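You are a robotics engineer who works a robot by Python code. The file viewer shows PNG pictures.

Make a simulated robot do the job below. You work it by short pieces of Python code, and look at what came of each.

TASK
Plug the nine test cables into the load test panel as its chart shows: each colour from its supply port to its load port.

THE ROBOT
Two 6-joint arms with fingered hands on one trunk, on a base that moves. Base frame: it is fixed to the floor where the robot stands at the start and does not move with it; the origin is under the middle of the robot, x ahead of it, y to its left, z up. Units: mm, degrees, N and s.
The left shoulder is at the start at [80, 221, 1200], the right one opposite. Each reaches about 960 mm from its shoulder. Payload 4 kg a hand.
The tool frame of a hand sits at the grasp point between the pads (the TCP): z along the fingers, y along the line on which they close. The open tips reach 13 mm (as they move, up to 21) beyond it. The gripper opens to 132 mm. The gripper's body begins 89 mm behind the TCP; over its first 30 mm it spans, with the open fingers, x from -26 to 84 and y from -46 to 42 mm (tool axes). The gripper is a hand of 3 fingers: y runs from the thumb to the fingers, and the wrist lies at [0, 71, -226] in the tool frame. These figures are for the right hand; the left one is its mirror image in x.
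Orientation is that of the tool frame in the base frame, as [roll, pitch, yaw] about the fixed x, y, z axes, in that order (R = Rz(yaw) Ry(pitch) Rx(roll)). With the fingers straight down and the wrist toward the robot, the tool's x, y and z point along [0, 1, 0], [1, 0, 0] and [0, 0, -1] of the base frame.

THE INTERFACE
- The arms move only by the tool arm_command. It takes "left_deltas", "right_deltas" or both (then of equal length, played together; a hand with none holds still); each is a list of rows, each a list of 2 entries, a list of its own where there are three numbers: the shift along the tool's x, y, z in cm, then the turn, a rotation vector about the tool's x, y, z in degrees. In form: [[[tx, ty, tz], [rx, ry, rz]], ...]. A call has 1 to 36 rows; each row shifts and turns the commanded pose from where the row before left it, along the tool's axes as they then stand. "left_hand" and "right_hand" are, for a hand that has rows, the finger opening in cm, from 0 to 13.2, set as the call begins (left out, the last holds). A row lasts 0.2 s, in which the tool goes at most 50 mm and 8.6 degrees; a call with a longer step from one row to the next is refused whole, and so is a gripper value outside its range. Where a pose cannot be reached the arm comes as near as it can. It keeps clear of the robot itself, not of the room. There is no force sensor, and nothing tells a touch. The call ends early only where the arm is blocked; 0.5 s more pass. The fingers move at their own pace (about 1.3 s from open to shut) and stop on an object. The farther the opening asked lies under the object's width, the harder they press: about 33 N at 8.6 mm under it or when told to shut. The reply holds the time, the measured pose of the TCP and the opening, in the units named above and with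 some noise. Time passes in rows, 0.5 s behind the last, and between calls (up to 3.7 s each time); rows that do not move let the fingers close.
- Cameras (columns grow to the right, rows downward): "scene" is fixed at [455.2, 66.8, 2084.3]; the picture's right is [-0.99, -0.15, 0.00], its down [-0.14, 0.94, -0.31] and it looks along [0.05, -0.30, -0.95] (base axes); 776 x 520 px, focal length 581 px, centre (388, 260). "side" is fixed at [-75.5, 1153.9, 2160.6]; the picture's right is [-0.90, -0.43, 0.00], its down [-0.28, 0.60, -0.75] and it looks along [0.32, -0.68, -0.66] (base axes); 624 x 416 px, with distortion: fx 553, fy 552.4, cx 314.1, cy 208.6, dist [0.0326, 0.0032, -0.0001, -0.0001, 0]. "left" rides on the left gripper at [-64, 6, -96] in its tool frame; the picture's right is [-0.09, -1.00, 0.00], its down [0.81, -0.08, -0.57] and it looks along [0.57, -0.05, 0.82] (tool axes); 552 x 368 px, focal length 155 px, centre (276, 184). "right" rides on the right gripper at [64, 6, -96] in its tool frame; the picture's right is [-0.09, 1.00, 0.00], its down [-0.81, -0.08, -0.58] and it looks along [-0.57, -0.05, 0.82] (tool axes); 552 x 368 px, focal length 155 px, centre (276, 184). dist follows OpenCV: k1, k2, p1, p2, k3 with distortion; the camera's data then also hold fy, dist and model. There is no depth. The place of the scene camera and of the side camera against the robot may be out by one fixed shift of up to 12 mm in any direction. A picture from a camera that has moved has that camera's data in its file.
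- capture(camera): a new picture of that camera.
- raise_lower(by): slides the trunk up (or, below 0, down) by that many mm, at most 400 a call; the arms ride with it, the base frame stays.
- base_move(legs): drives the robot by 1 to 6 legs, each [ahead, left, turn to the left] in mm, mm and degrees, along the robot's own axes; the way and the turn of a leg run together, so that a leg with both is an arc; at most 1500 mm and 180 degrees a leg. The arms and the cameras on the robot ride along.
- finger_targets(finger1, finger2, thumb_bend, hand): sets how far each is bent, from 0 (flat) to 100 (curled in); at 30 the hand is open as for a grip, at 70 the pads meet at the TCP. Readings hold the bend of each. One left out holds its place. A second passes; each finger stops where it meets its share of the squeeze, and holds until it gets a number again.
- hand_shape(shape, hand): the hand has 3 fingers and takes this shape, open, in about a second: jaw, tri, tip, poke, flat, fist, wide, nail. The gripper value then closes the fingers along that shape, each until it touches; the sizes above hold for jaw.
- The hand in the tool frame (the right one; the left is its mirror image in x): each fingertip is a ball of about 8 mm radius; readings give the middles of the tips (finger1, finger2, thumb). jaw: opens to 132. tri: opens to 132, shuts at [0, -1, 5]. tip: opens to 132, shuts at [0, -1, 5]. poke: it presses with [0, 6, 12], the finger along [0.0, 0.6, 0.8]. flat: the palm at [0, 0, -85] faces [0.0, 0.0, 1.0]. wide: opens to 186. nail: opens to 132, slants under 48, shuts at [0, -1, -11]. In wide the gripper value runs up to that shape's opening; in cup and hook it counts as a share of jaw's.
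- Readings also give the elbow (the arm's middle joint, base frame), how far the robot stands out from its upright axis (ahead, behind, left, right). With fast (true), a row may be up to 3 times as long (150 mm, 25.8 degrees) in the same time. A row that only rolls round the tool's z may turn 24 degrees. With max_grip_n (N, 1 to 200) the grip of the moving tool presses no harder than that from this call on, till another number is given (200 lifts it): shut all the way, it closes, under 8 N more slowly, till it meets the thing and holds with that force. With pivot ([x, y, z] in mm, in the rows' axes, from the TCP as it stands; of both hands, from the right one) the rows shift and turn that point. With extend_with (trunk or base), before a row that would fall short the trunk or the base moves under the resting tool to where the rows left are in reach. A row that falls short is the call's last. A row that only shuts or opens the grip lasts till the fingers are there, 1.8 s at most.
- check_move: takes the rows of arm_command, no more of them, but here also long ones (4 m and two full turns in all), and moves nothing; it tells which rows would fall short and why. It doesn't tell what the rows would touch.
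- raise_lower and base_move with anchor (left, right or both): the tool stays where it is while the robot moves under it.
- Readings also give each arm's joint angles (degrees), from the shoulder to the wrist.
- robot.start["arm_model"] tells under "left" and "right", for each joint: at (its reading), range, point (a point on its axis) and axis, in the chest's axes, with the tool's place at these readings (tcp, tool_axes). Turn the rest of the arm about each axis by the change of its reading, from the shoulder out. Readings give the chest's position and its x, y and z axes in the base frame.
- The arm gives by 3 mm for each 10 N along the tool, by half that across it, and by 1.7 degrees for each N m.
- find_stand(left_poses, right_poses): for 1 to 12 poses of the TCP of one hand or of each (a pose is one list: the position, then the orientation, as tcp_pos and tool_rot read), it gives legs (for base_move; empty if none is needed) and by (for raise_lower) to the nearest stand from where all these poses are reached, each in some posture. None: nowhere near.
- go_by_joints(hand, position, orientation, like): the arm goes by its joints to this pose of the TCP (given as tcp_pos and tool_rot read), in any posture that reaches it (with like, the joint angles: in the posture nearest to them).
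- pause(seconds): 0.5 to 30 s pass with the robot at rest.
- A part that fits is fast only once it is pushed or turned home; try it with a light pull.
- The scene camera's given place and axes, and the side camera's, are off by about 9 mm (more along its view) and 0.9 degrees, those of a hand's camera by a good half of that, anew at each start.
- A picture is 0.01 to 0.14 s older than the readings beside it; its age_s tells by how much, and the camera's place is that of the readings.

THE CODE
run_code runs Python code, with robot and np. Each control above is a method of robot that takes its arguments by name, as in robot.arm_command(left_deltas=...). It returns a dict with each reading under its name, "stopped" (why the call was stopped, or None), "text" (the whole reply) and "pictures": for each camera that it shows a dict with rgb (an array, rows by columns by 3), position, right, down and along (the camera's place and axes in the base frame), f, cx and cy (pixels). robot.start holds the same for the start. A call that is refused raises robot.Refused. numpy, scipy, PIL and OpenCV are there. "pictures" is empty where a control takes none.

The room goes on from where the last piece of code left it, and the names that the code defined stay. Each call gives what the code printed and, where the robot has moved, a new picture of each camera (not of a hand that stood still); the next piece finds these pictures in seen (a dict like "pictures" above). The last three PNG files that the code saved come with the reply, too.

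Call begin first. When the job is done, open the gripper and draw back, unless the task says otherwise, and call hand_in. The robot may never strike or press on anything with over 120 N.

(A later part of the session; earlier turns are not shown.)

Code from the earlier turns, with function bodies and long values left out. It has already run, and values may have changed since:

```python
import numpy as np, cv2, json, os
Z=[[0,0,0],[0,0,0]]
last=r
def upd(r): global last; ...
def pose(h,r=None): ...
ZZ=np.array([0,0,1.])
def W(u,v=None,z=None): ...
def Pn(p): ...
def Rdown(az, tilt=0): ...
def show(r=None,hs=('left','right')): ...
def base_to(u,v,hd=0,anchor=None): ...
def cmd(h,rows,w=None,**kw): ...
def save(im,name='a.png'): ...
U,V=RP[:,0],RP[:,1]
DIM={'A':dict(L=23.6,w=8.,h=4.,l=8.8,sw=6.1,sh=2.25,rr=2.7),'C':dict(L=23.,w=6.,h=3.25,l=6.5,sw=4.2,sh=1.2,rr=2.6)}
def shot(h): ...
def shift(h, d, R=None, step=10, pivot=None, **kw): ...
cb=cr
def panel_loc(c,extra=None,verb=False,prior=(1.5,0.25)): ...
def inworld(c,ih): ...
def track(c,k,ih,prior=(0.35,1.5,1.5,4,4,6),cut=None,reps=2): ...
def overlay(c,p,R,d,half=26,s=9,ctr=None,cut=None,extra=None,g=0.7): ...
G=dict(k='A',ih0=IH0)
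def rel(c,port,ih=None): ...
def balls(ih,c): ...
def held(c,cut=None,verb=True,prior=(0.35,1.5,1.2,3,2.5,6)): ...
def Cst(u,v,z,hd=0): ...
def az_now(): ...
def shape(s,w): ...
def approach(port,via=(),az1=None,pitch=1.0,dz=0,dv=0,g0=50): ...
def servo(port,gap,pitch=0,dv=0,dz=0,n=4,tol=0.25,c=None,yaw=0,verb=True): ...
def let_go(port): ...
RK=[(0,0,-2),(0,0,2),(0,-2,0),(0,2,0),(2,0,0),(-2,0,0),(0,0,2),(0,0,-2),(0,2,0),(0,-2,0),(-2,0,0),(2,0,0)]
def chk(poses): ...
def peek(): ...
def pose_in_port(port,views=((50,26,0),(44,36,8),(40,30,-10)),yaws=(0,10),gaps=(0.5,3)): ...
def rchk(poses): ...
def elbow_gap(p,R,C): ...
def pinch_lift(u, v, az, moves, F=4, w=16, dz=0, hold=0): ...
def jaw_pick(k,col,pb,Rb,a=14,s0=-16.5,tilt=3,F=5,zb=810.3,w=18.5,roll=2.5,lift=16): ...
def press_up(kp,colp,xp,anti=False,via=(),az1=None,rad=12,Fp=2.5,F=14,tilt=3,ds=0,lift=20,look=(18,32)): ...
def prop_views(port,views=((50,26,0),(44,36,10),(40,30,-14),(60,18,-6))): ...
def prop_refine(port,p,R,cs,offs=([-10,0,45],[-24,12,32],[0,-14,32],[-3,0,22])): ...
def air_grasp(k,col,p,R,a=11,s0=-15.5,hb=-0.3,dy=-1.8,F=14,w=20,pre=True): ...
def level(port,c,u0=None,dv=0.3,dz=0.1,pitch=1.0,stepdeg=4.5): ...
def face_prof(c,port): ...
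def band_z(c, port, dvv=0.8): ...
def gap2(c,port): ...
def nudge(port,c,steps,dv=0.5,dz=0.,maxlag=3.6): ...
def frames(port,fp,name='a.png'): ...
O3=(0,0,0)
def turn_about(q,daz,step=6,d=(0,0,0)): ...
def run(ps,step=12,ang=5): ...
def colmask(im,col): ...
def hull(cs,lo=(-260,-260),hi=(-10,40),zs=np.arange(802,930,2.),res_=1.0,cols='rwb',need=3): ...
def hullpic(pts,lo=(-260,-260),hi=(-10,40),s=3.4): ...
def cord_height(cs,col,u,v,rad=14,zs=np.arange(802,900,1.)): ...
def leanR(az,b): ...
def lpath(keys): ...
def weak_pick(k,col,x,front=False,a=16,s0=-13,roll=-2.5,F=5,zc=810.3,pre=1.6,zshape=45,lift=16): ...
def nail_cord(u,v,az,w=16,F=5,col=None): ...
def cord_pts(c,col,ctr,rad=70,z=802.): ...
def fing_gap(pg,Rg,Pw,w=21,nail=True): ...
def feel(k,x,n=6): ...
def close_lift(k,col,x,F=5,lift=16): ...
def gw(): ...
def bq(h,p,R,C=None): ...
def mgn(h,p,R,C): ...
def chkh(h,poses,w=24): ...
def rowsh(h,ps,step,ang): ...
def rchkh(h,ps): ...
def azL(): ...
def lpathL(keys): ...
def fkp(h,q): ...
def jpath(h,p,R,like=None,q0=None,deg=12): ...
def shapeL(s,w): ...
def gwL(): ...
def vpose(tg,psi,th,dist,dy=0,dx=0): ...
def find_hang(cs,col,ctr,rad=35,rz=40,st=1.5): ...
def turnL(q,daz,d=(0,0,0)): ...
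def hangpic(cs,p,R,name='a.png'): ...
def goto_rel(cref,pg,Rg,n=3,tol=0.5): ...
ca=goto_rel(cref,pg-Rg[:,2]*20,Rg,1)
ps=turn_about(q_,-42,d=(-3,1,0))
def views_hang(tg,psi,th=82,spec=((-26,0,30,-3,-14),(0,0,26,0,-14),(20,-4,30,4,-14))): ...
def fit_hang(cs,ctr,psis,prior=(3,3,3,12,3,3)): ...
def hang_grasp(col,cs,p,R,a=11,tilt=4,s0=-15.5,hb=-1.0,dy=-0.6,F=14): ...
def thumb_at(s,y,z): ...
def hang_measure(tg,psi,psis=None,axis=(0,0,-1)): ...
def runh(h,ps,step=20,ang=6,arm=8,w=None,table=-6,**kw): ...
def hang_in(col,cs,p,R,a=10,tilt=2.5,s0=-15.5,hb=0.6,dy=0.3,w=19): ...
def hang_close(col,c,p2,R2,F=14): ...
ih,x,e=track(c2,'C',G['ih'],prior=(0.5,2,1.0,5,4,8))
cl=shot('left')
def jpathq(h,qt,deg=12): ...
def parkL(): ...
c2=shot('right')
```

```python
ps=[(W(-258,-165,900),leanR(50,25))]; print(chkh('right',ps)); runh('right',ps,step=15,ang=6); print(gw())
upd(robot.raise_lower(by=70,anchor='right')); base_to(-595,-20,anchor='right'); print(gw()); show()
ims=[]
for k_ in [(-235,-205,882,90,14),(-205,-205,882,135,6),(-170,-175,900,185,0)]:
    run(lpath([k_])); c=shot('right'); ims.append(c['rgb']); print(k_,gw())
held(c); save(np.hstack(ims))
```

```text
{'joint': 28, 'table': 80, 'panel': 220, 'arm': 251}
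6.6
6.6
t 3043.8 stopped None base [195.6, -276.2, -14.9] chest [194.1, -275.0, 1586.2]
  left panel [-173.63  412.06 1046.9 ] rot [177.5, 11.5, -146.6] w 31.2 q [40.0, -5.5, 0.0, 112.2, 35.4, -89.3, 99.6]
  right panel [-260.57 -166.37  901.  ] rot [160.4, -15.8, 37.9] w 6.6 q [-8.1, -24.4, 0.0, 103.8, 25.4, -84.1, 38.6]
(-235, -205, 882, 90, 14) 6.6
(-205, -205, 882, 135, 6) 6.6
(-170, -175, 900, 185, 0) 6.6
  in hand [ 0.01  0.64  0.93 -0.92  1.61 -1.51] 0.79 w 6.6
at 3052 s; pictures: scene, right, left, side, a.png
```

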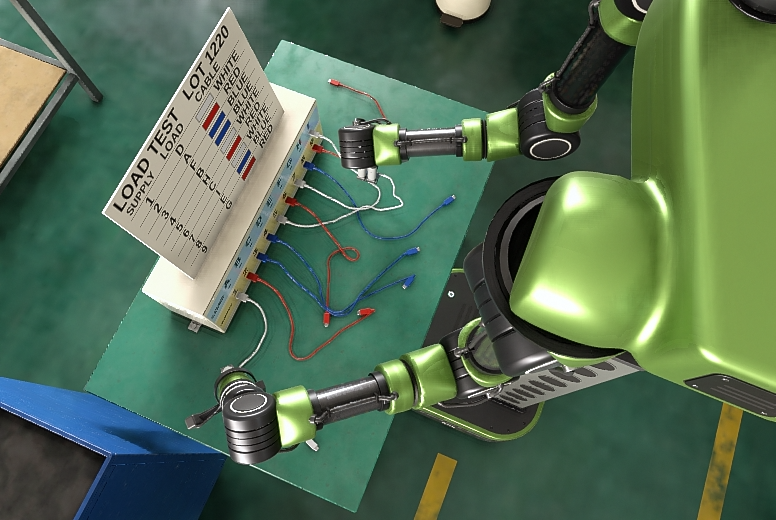

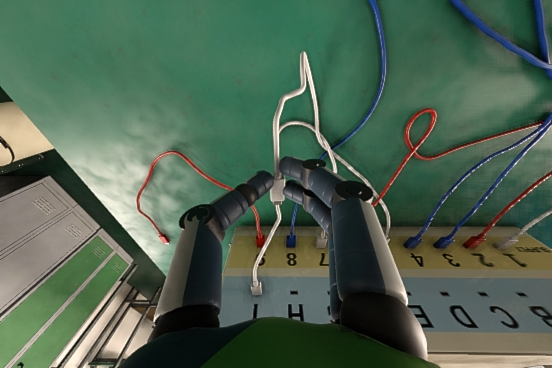

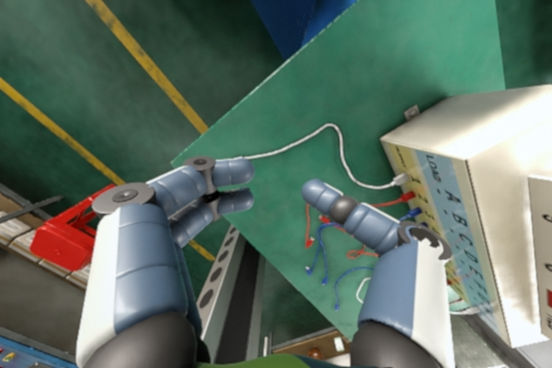

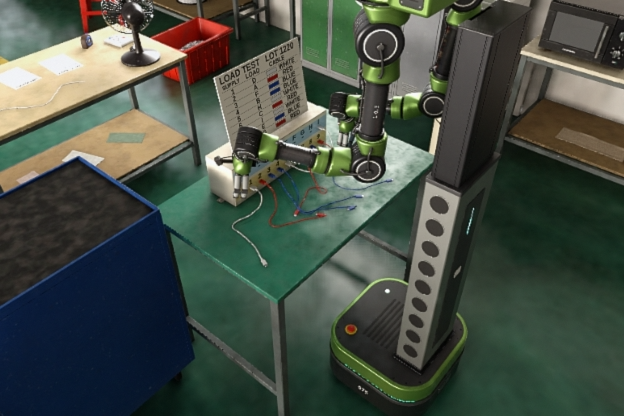

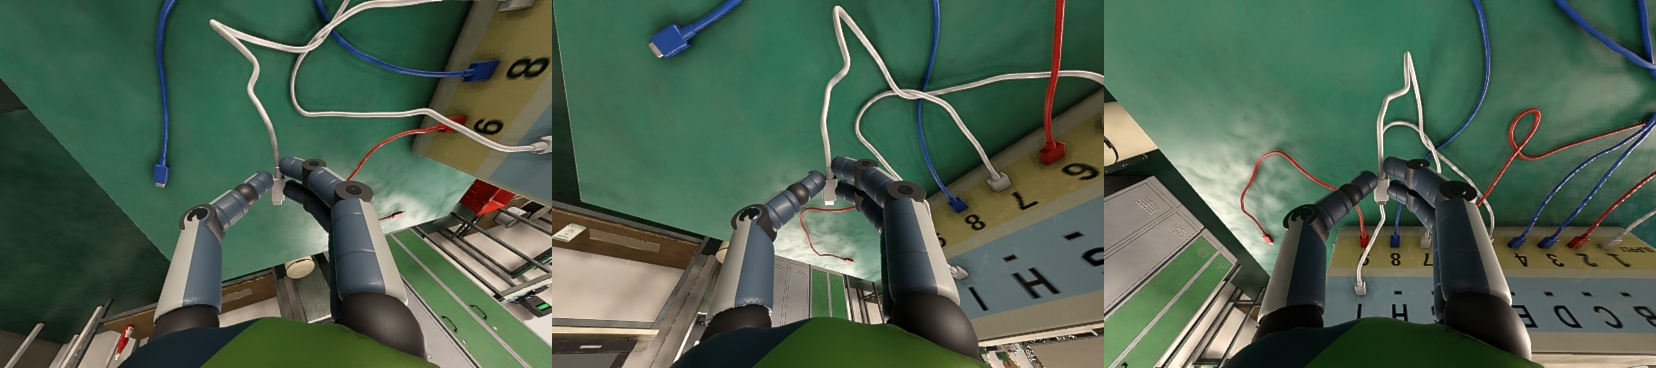

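```python
port='H'
c=approach(port,via=[W(-110,-158,910)]); print(rel(c,port),gw())
save(np.hstack([overlay(c,*inworld(c,G['ih']),d,half=22,s=9) for d in (None,DIM['C'])]),'b.png')
c=servo(port,3.5,1.0,0,0.6,c=c); G['ucmd']=rel(c,port)[0]; G['fp']=[c]
c=nudge(port,c,[O3]*5,dv=0,dz=0.6,maxlag=2.0); frames(port,G['fp'])
```

```text
in hand [ 0.07  0.65  0.77 -0.63  1.37 -1.17] 0.83 w 6.6
  in hand [ 0.13  0.47  0.77 -1.57  1.66 -0.19] 0.71 w 6.9
  front extents at home [-5.9  -3.1  -3.07 -2.18  5.48] f0 -0.31
[-16.12  -0.42   0.29   0.94   1.27  -0.  ] 6.9
  servo [-2.54 -0.31  0.52 -0.2   1.15 -0.06]
[-2.5 -0.1 0.7 g8.4 L0.8] [-2.0 0.1 0.8 g8.2 L1.3] [-1.1 0.2 0.8 g7.8 L1.1] [-0.3 0.1 0.9 g7.2 L1.2] [0.0 0.2 0.5 g6.9 L1.7] w 6.9
at 3060 s; pictures: scene, right, side, b.png, a.png
```

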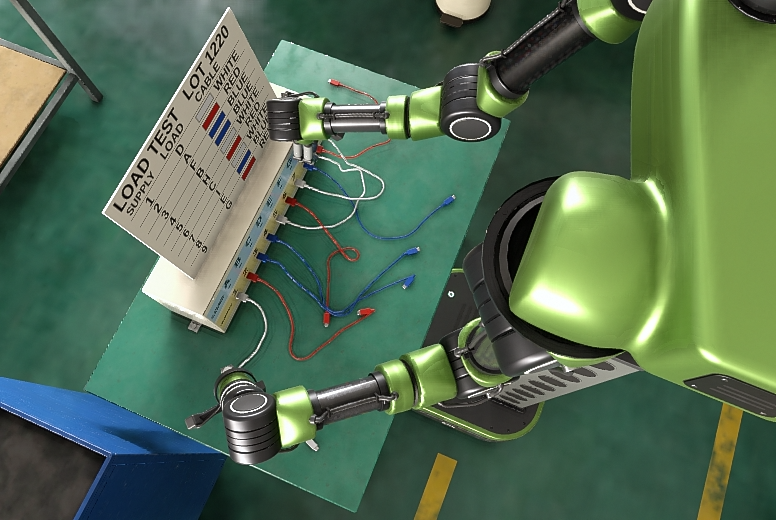

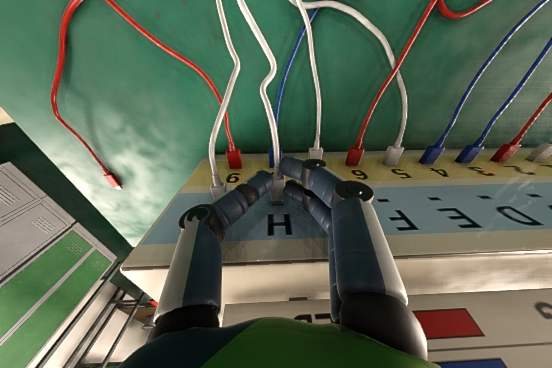

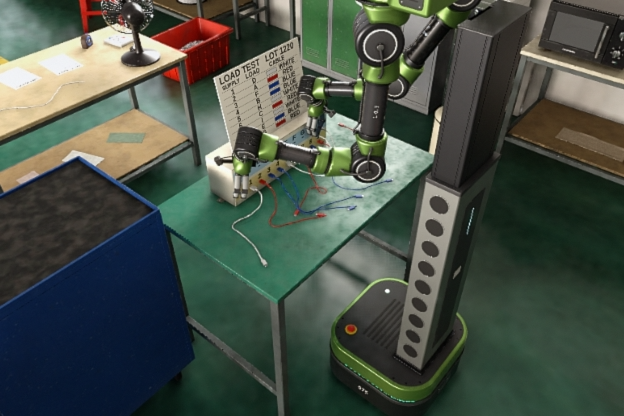

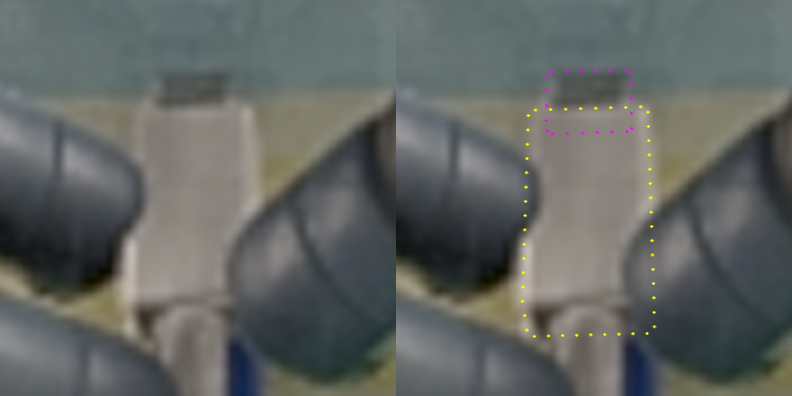

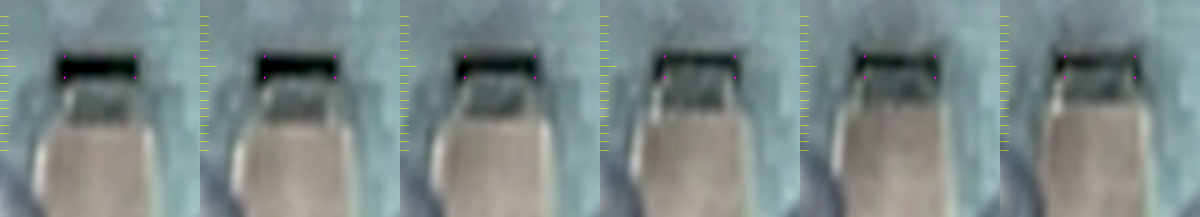

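```python
shift('right',-U*3.5); c=servo(port,3.5,1.0,0,2.0); G['ucmd']=rel(c,port)[0]; G['fp']=[c]
c=nudge(port,c,[O3]*5,dv=0,dz=2.0,maxlag=2.4); frames(port,G['fp'])
```

```text
servo [-3.57 -0.19  1.9  -0.2   1.2  -0.06]
[-2.5 -0.3 2.2 g7.5 L-0.2] [-1.5 -0.0 2.3 g6.2 L-0.3] [-1.1 -0.3 1.3 g7.7 L0.3] [-1.1 -0.3 1.4 g7.7 L1.1] [0.3 -0.0 2.7 g6.3 L0.6] w 7.0
at 3066 s; pictures: scene, side, a.png
```

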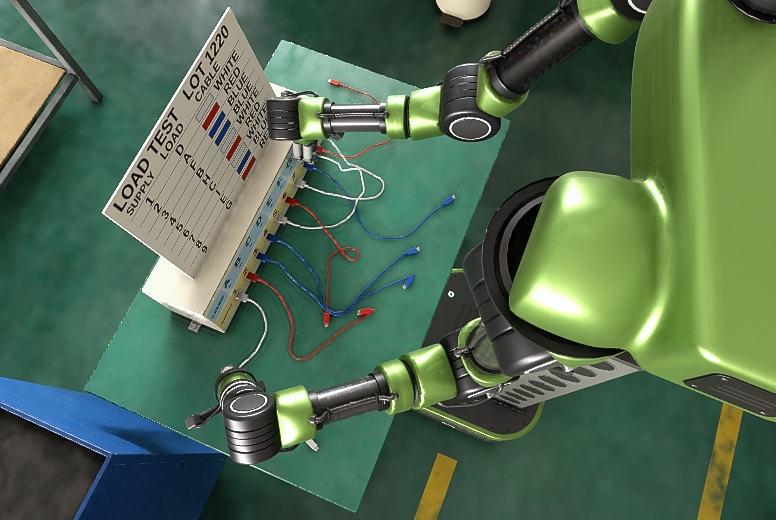

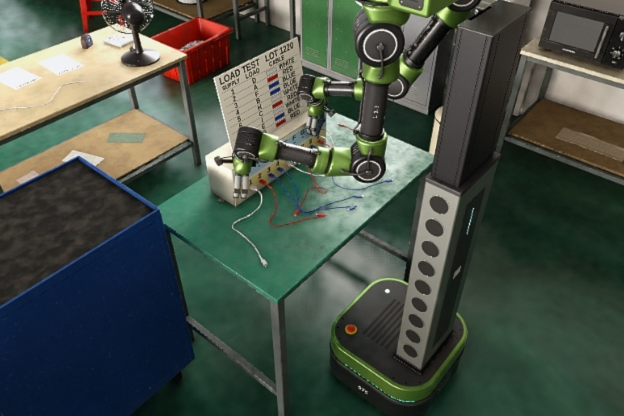

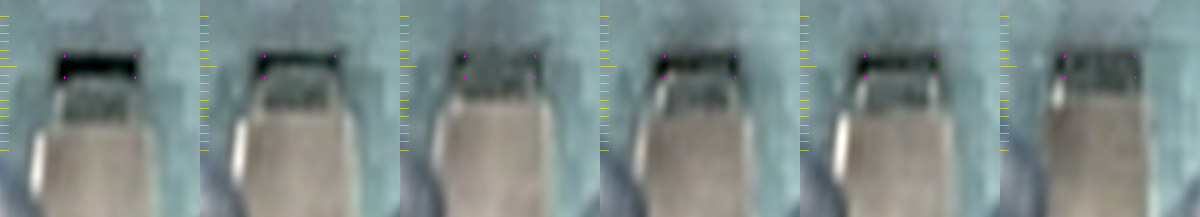

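```python
G['fp']=[c]; c=nudge(port,c,[O3]*3+[(2.5,0,0),(-2.5,0,0)],dv=0,dz=2.4,maxlag=3.2); frames(port,G['fp'])
```

```text
[0.3 0.2 2.3 g6.7 L1.5] [0.8 0.0 2.1 g5.7 L2.0] [0.9 -0.1 2.1 g6.1 L2.8] [1.4 -0.5 2.6 g5.7 L2.7] [1.6 -0.1 2.8 g5.0 L2.9] w 6.8
at 3068 s; pictures: scene, side, a.png
```

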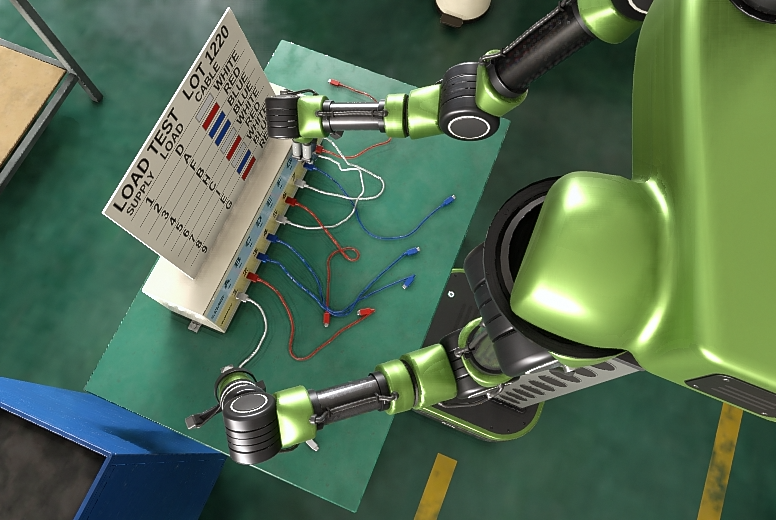

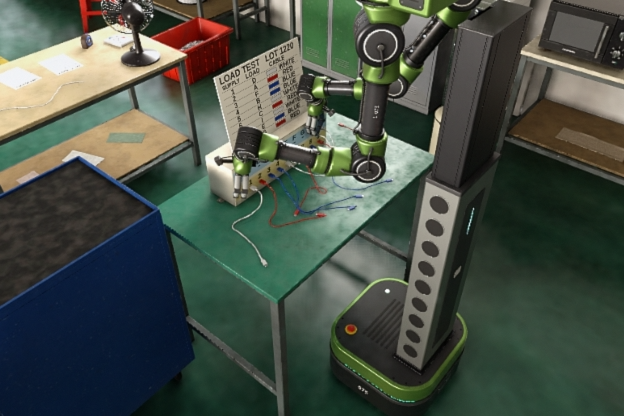

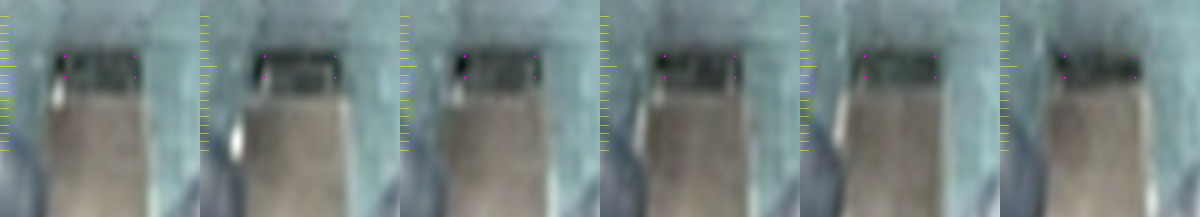

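```python
G['fp']=[c]; c=nudge(port,c,[O3,(-2.5,0,0),(2.5,0,0),O3,O3],dv=0,dz=2.0,maxlag=4.0); frames(port,G['fp'])
save(np.hstack([overlay(c,*inworld(c,G['ih']),d,half=22,s=9) for d in (None,DIM['C'])]),'b.png')
```

```text
[1.7 -0.0 2.4 g5.8 L3.8] [2.6 0.3 1.9 g4.7 L3.1] [2.8 0.1 2.5 g3.8 L3.8] [2.8 -0.0 2.5 g3.6 L4.0] [3.0 0.2 1.5 g4.2 L3.8] w 6.8
at 3071 s; pictures: scene, side, a.png, b.png
```

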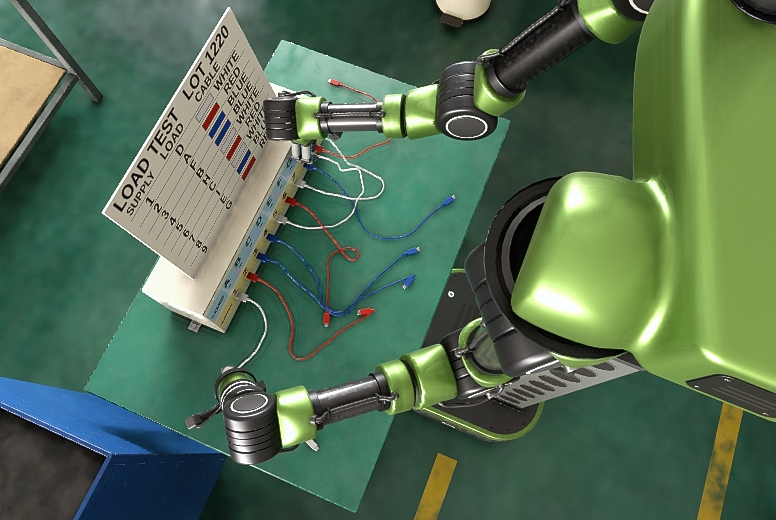

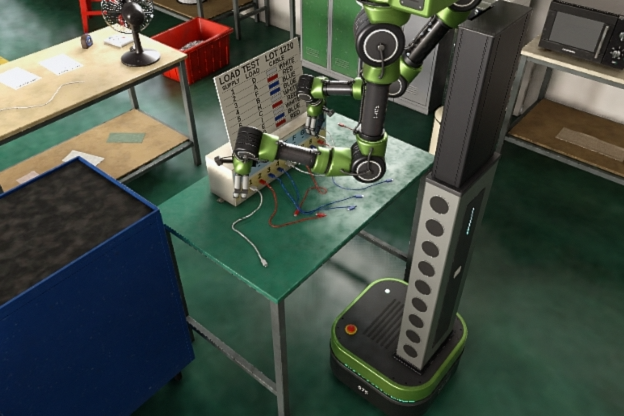

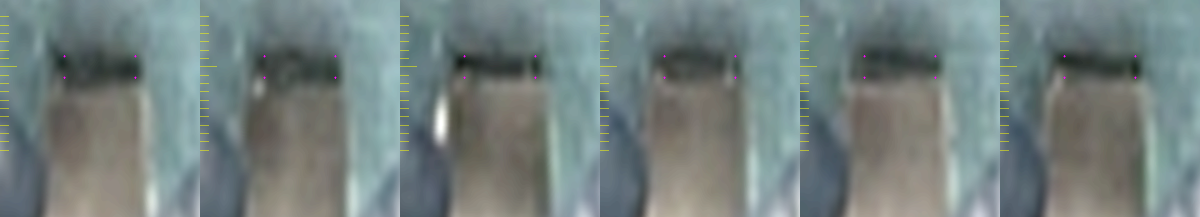

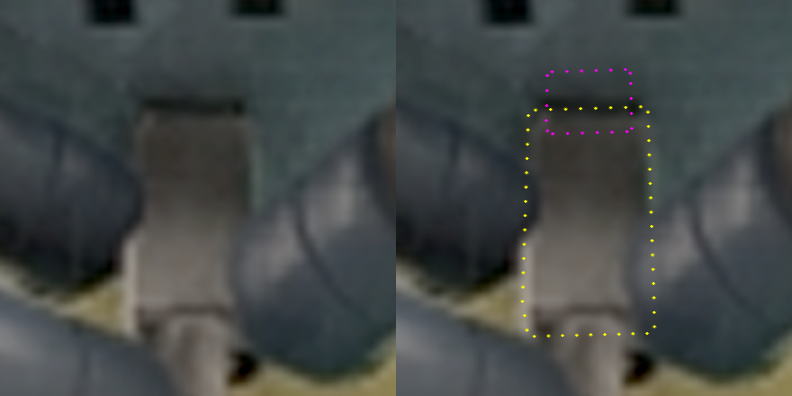

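```python
cmd('right',[Z],max_grip_n=24); c=panel_loc(shot('right')); G['fp']=[c]; c=nudge(port,c,RK[:10],dv=0,dz=1.6,maxlag=6.5); frames(port,G['fp'])
```

```text
[3.3 -0.3 0.9 g4.1 L4.4] [3.4 -0.1 0.9 g5.7 L5.2] [3.7 -0.3 1.6 g3.8 L5.8] [4.1 -0.1 1.1 g4.0 L6.1] [6.6 0.2 1.7 g1.9 L4.0] [7.3 0.1 1.6 g1.4 L4.2] [7.4 0.5 1.5 g1.6 L5.0] [7.7 -0.1 1.6 g2.0 L5.7] [7.7 0.0 0.9 g1.0 L6.4] [7.8 -0.1 2.0 g1.0 L6.5] w 7.5
at 3078 s; pictures: scene, right, side, a.png
```

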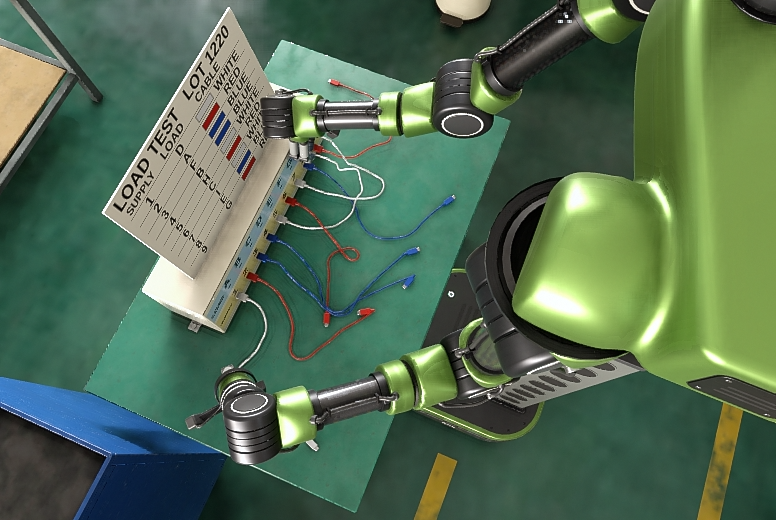

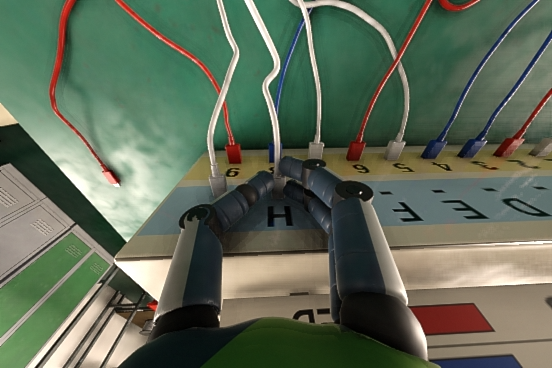

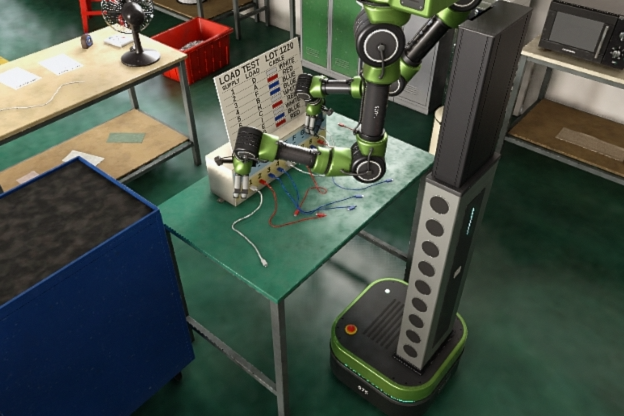

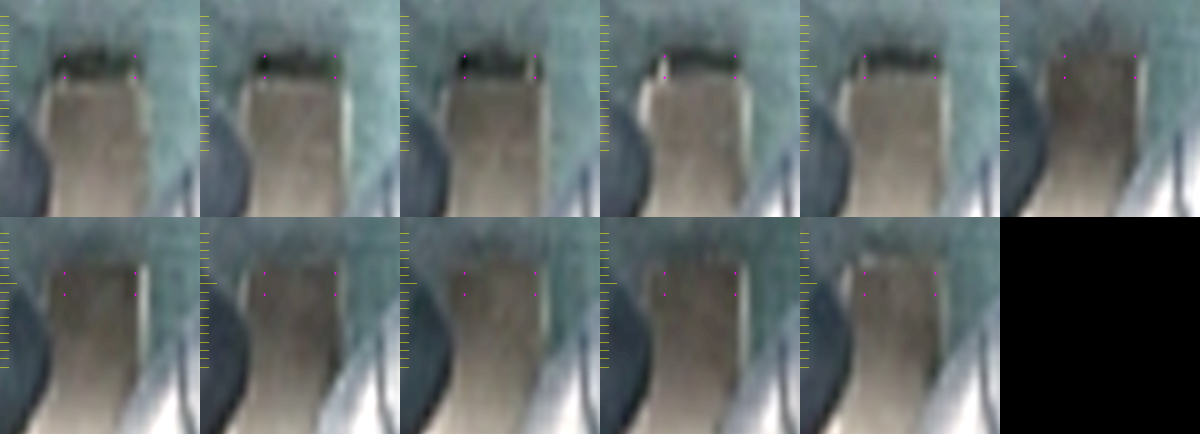

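```python
G['fp']=[c]; c=nudge(port,c,RK[10:12]+RK[:2],dv=0,dz=1.4,maxlag=7.0); print(let_go(port)); p,R=pose_in_port(port); save(np.hstack(G['ppics']+[G['seatpic']]))
```

```text
[7.9 -0.2 1.8 g1.9 L6.8] [7.9 -0.1 1.2 g0.8 L7.0] [8.0 -0.7 1.4 g1.5 L6.9] [8.1 -0.2 1.6 g0.4 L6.9] w 7.5
seat H [-0.14  0.2  -0.  ] [-0.55 -0.07 -0.67] 0.72
-0.14137139670135568
H 0.80 [-0.11  0.68 -0.04] [-0.15  0.2  -2.81]
at 3088 s; pictures: scene, right, side, a.png
```

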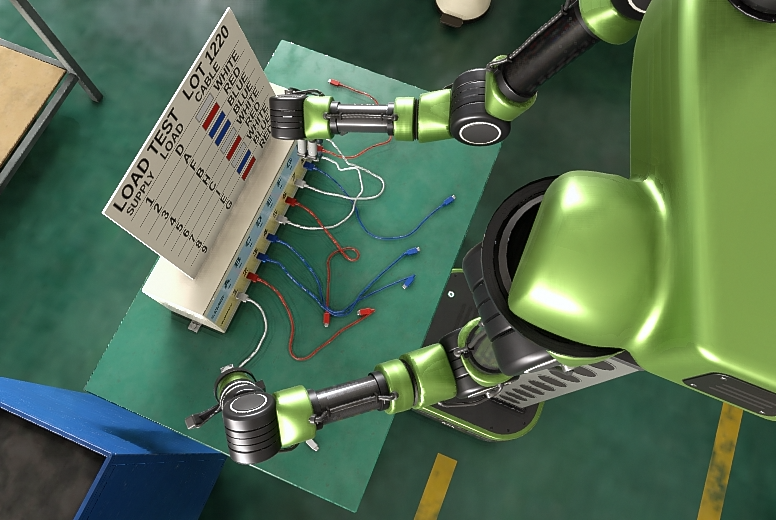

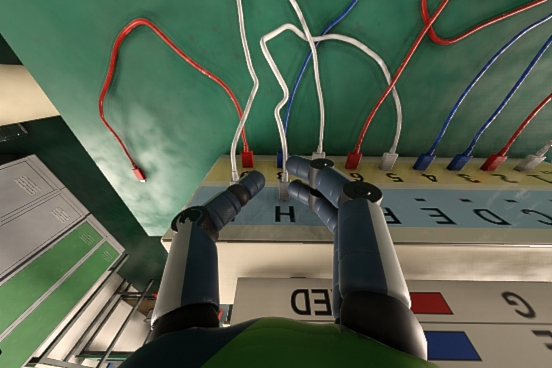

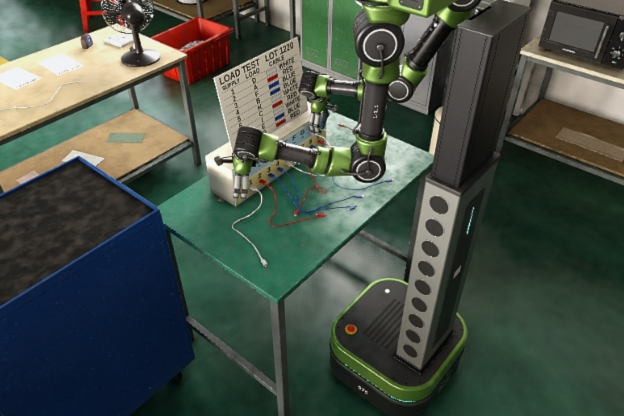

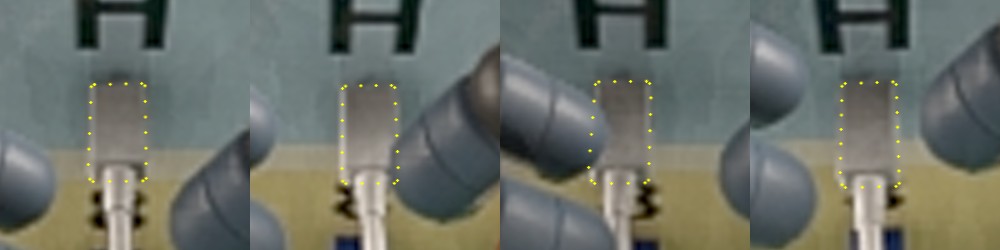

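```python
runh('right',[(W(-85,-160,985),Rdown(186))],step=25)
for st in ((-595,-20),(-560,-80),(-540,-120)): print(st,[mgn('right',W(k[:3]),leanR(*k[3:]),Cst(*st,1586))[0] for k in [(-40,-403,797,180,0),(-60,-390,900,180,0),(-150,-350,890,120,10),(-200,-300,885,75,12),(-235,-260,800,30,0)]])
base_to(-560,-90); runh('right',[(W(-90,-380,930),Rdown(182))],step=30); shape('nail',26)
cs=[]
for k_ in [(-70,-370,880,182,0),(-60,-430,880,182,0),(-110,-400,870,182,0)]:
    runh('right',lpath([k_])); cs.append(shot('right'))
pts=hull(cs,lo=(-200,-470),hi=(70,-220),zs=np.arange(796,860,2.),cols='r',need=2); save(hullpic(pts,lo=(-200,-470),hi=(70,-220),s=3),'b.png'); show()
```

```text
(-595, -20) [-99, 41, 13, 5, 21]
(-560, -80) [22, 34, 9, 7, 26]
(-540, -120) [35, 30, 7, 8, 30]
SHORT by 4 []
t 3100.2 stopped None base [206.5, -352.0, -15.1] chest [206.8, -352.4, 1585.6]
  left panel [-143.68  342.2  1046.6 ] rot [177.4, 11.6, -146.6] w 31.2 q [40.1, -5.5, 0.0, 112.3, 35.4, -89.4, 99.6]
  right panel [-108.65 -400.21  870.5 ] rot [179.7, -0.1, 167.0] w 25.2 q [2.7, 1.4, 0.0, 75.5, -40.9, -77.0, -85.1]
at 3100 s; pictures: scene, right, left, side, b.png
```

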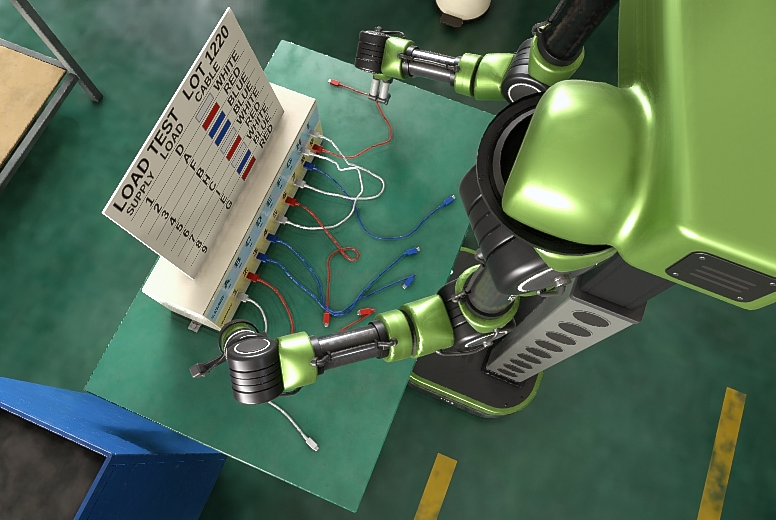

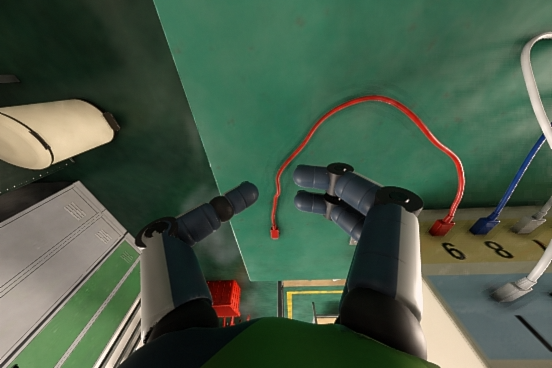

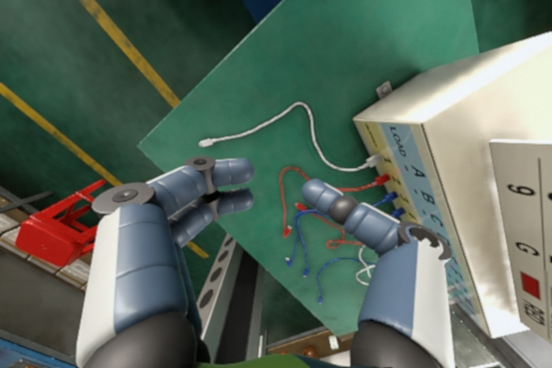

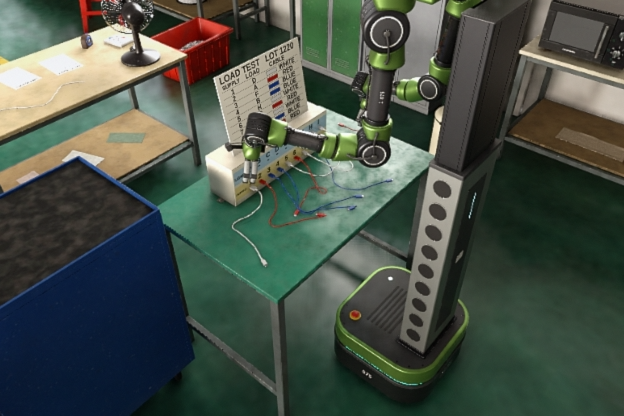

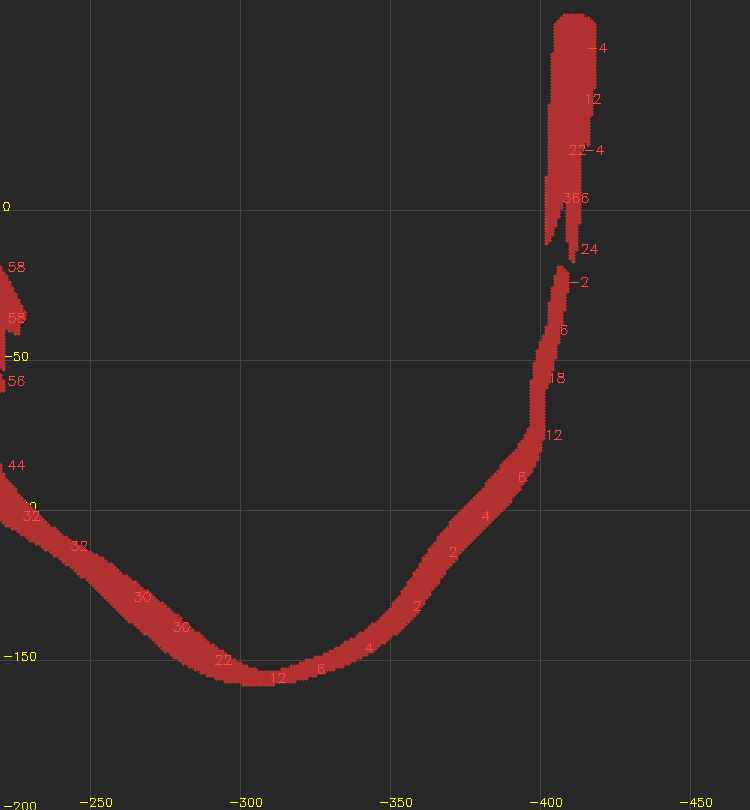

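```python
nail_cord(-18,-407.5,174,col='r'); ca=shot('right'); shift('right',ZZ*30-U*8,step=8); cb=shot('right'); shift('right',ZZ*55-U*35,step=12); c=shot('right'); print(gw())
save(np.hstack([cv2.resize(q['rgb'][90:270,190:370],None,fx=2.2,fy=2.2,interpolation=cv2.INTER_CUBIC) for q in (ca,cb,c)]))
```

```text
Traceback (most recent call last):
  File "code385", line 1, in <module>
    nail_cord(-18,-407.5,174,col='r'); ca=shot('right'); shift('right',ZZ*30-U*8,step=8); cb=shot('right'); shift('right',ZZ*55-U*35,step=12); c=shot('right'); print(gw())
    ~~~~~~~~~^^^^^^^^^^^^^^^^^^^^^^^^
  File "code314", line 2, in nail_cord
    R=Rdown(az)@rodr([1,0,0],0); cmd('right',[Z],w=w+8,max_grip_n=30); travel(W(u,v,850),R,az1=az,step=20); move('right',W(u,v,816),R,step=8); c0=loc(shot('right'))
                                                                                                            ~~~~^^^^^^^^^^^^^^^^^^^^^^^^^^^^^
  File "code10", line 31, in move
    if mg<0.5 and not force: raise RuntimeError(f'joint margin {mg:.1f} q={q}')
                             ^^^^^^^^^^^^^^^^^^^^^^^^^^^^^^^^^^^^^^^^^^^^^^^^^^
RuntimeError: joint margin -999.0 q=[  2.82  34.07   0.    14.86 -46.96 -61.45 -59.06]
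at 3102 s; pictures: scene, right, side
```

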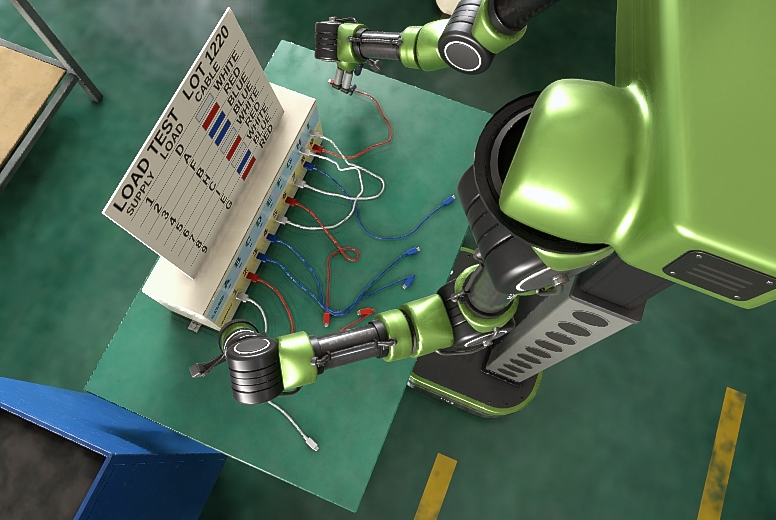

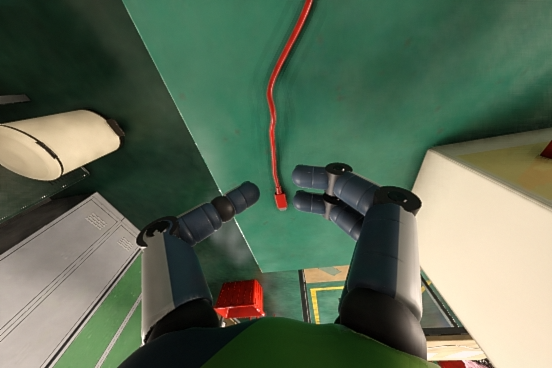

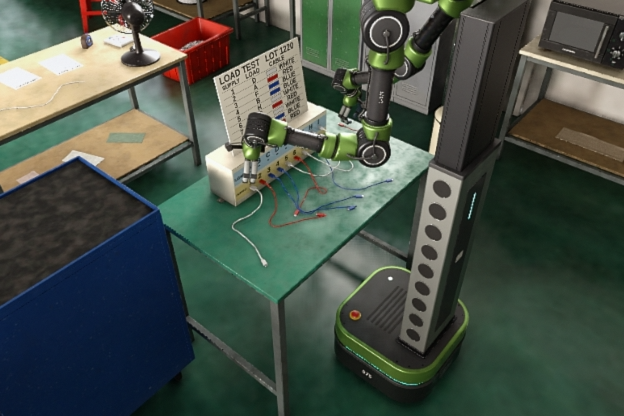

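```python
upd(robot.raise_lower(by=-60,anchor='both'))
nail_cord(-18,-407.5,176,col='r'); ca=shot('right'); shift('right',ZZ*30-U*8,step=8); cb=shot('right'); shift('right',ZZ*55-U*35,step=12); c=shot('right'); print(gw())
save(np.hstack([cv2.resize(q['rgb'][90:270,190:370],None,fx=2.2,fy=2.2,interpolation=cv2.INTER_CUBIC) for q in (ca,cb,c)]))
```

```text
cord off [-0.06 -0.85] 308.29828
z [ -18.57 -409.23  802.76]
w 0.0
0.0
at 3113 s; pictures: scene, right, side, a.png
```

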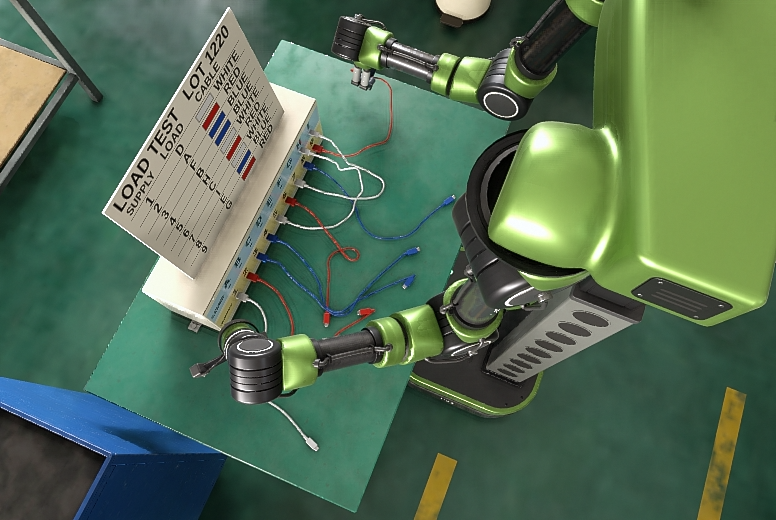

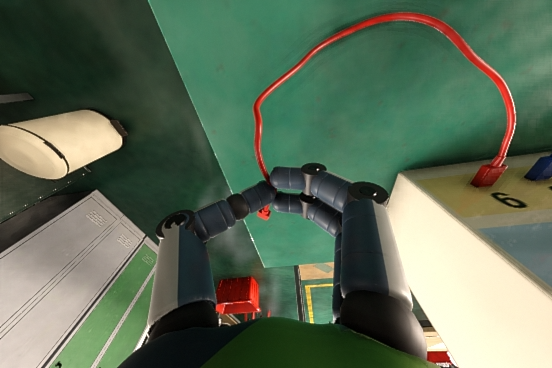

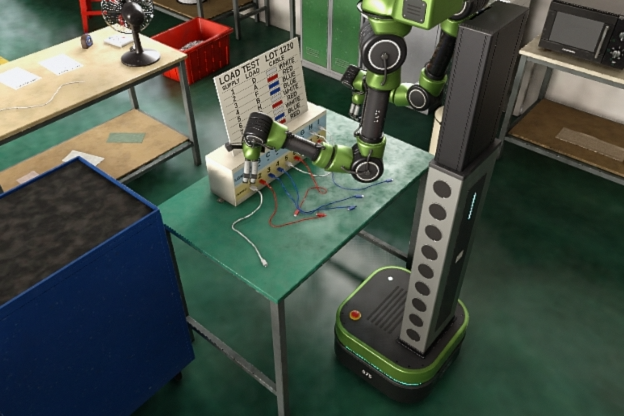

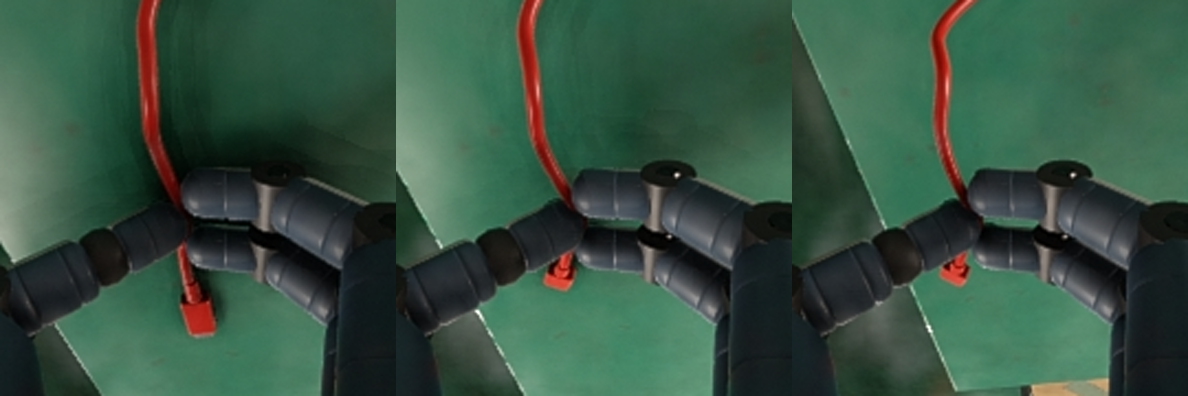

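```python
upd(robot.raise_lower(by=60,anchor='right')); base_to(-610,-120,anchor='right')
ps=lpath([(-130,-400,885,150,5),(-205,-370,880,100,12),(-255,-315,880,55,12),(-280,-290,870,32,4)]); print(chk(ps),rchk(ps)[:100])
runh('right',ps,step=14,ang=6); ca=shot('right')
runh('right',lpath([(-275,-287,835,30,0),(-250,-272,801,30,0)]),step=6); c=shot('right')
save(np.hstack([ca['rgb'],c['rgb']]))
```

```text
{'joint': 6, 'table': 55, 'panel': 113, 'arm': 323} every row is in reach
right fingertips at the last pose, as now bent (base frame): [[439.0, -619.0, 
Traceback (most recent call last):
  File "code387", line 4, in <module>
    runh('right',lpath([(-275,-287,835,30,0),(-250,-272,801,30,0)]),step=6); c=shot('right')
    ~~~~^^^^^^^^^^^^^^^^^^^^^^^^^^^^^^^^^^^^^^^^^^^^^^^^^^^^^^^^^^^^^^^^^^^
  File "code372", line 2, in runh
    o=chkh(h,ps); assert o['joint']>=1 and o['panel']>=2 and o['arm']>=arm and o['table']>=table,o
                         ^^^^^^^^^^^^^^^^^^^^^^^^^^^^^^^^^^^^^^^^^^^^^^^^^^^^^^^^^^^^^^^^^^^^^^^
AssertionError: {'joint': 18, 'table': -9, 'panel': 164, 'arm': 323}
at 3124 s; pictures: scene, right, left, side
```

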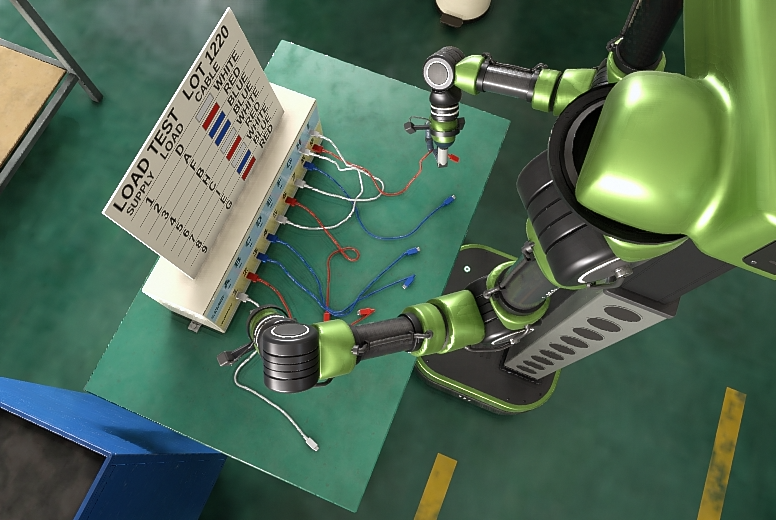

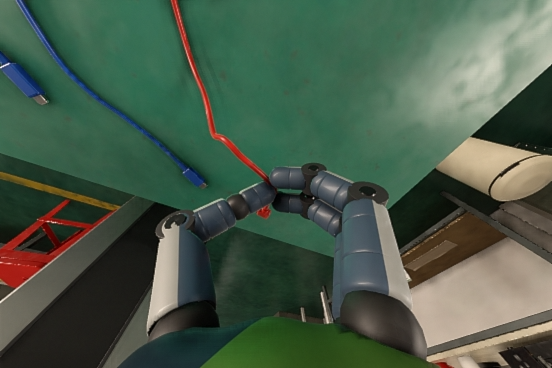

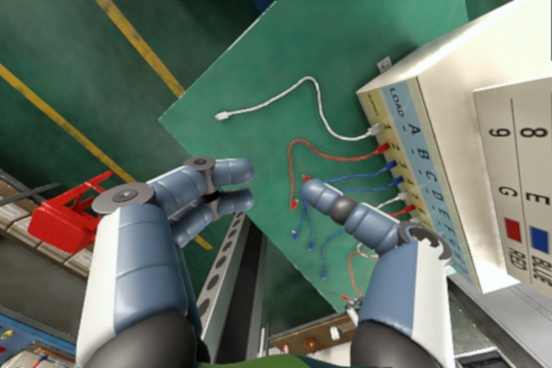

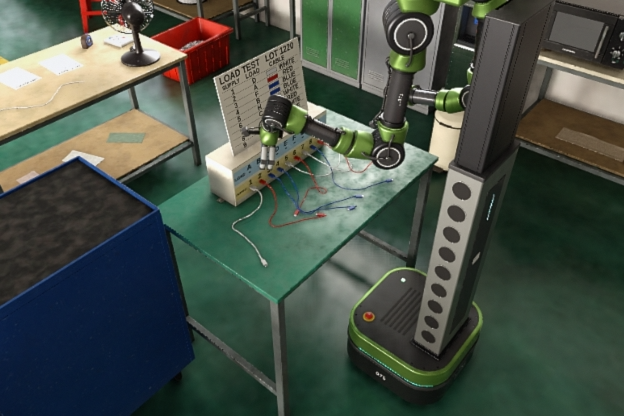

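```python
runh('right',lpath([(-285,-292,835,30,0),(-265,-282,800.5,30,0)]),step=6,table=-14); ca=shot('right'); upd(robot.pause(seconds=12)); cmd('right',[Z],w=24,max_grip_n=30); shift('right',ZZ*50,step=8)
cs=[shot('right')]
for k_ in [(-280,-255,880,35,8),(-250,-315,880,35,8),(-300,-300,885,35,8)]:
    runh('right',lpath([k_])); cs.append(shot('right'))
save(np.hstack([ca['rgb'],cs[1]['rgb']]))
lo,hi=(-400,-380),(-130,-130); pts=hull(cs,lo=lo,hi=hi,zs=np.arange(794,860,2.),cols='rb'); save(hullpic(pts,lo=lo,hi=hi,s=3),'b.png')
```

```text
at 3146 s; pictures: scene, right, side, a.png, b.png
```

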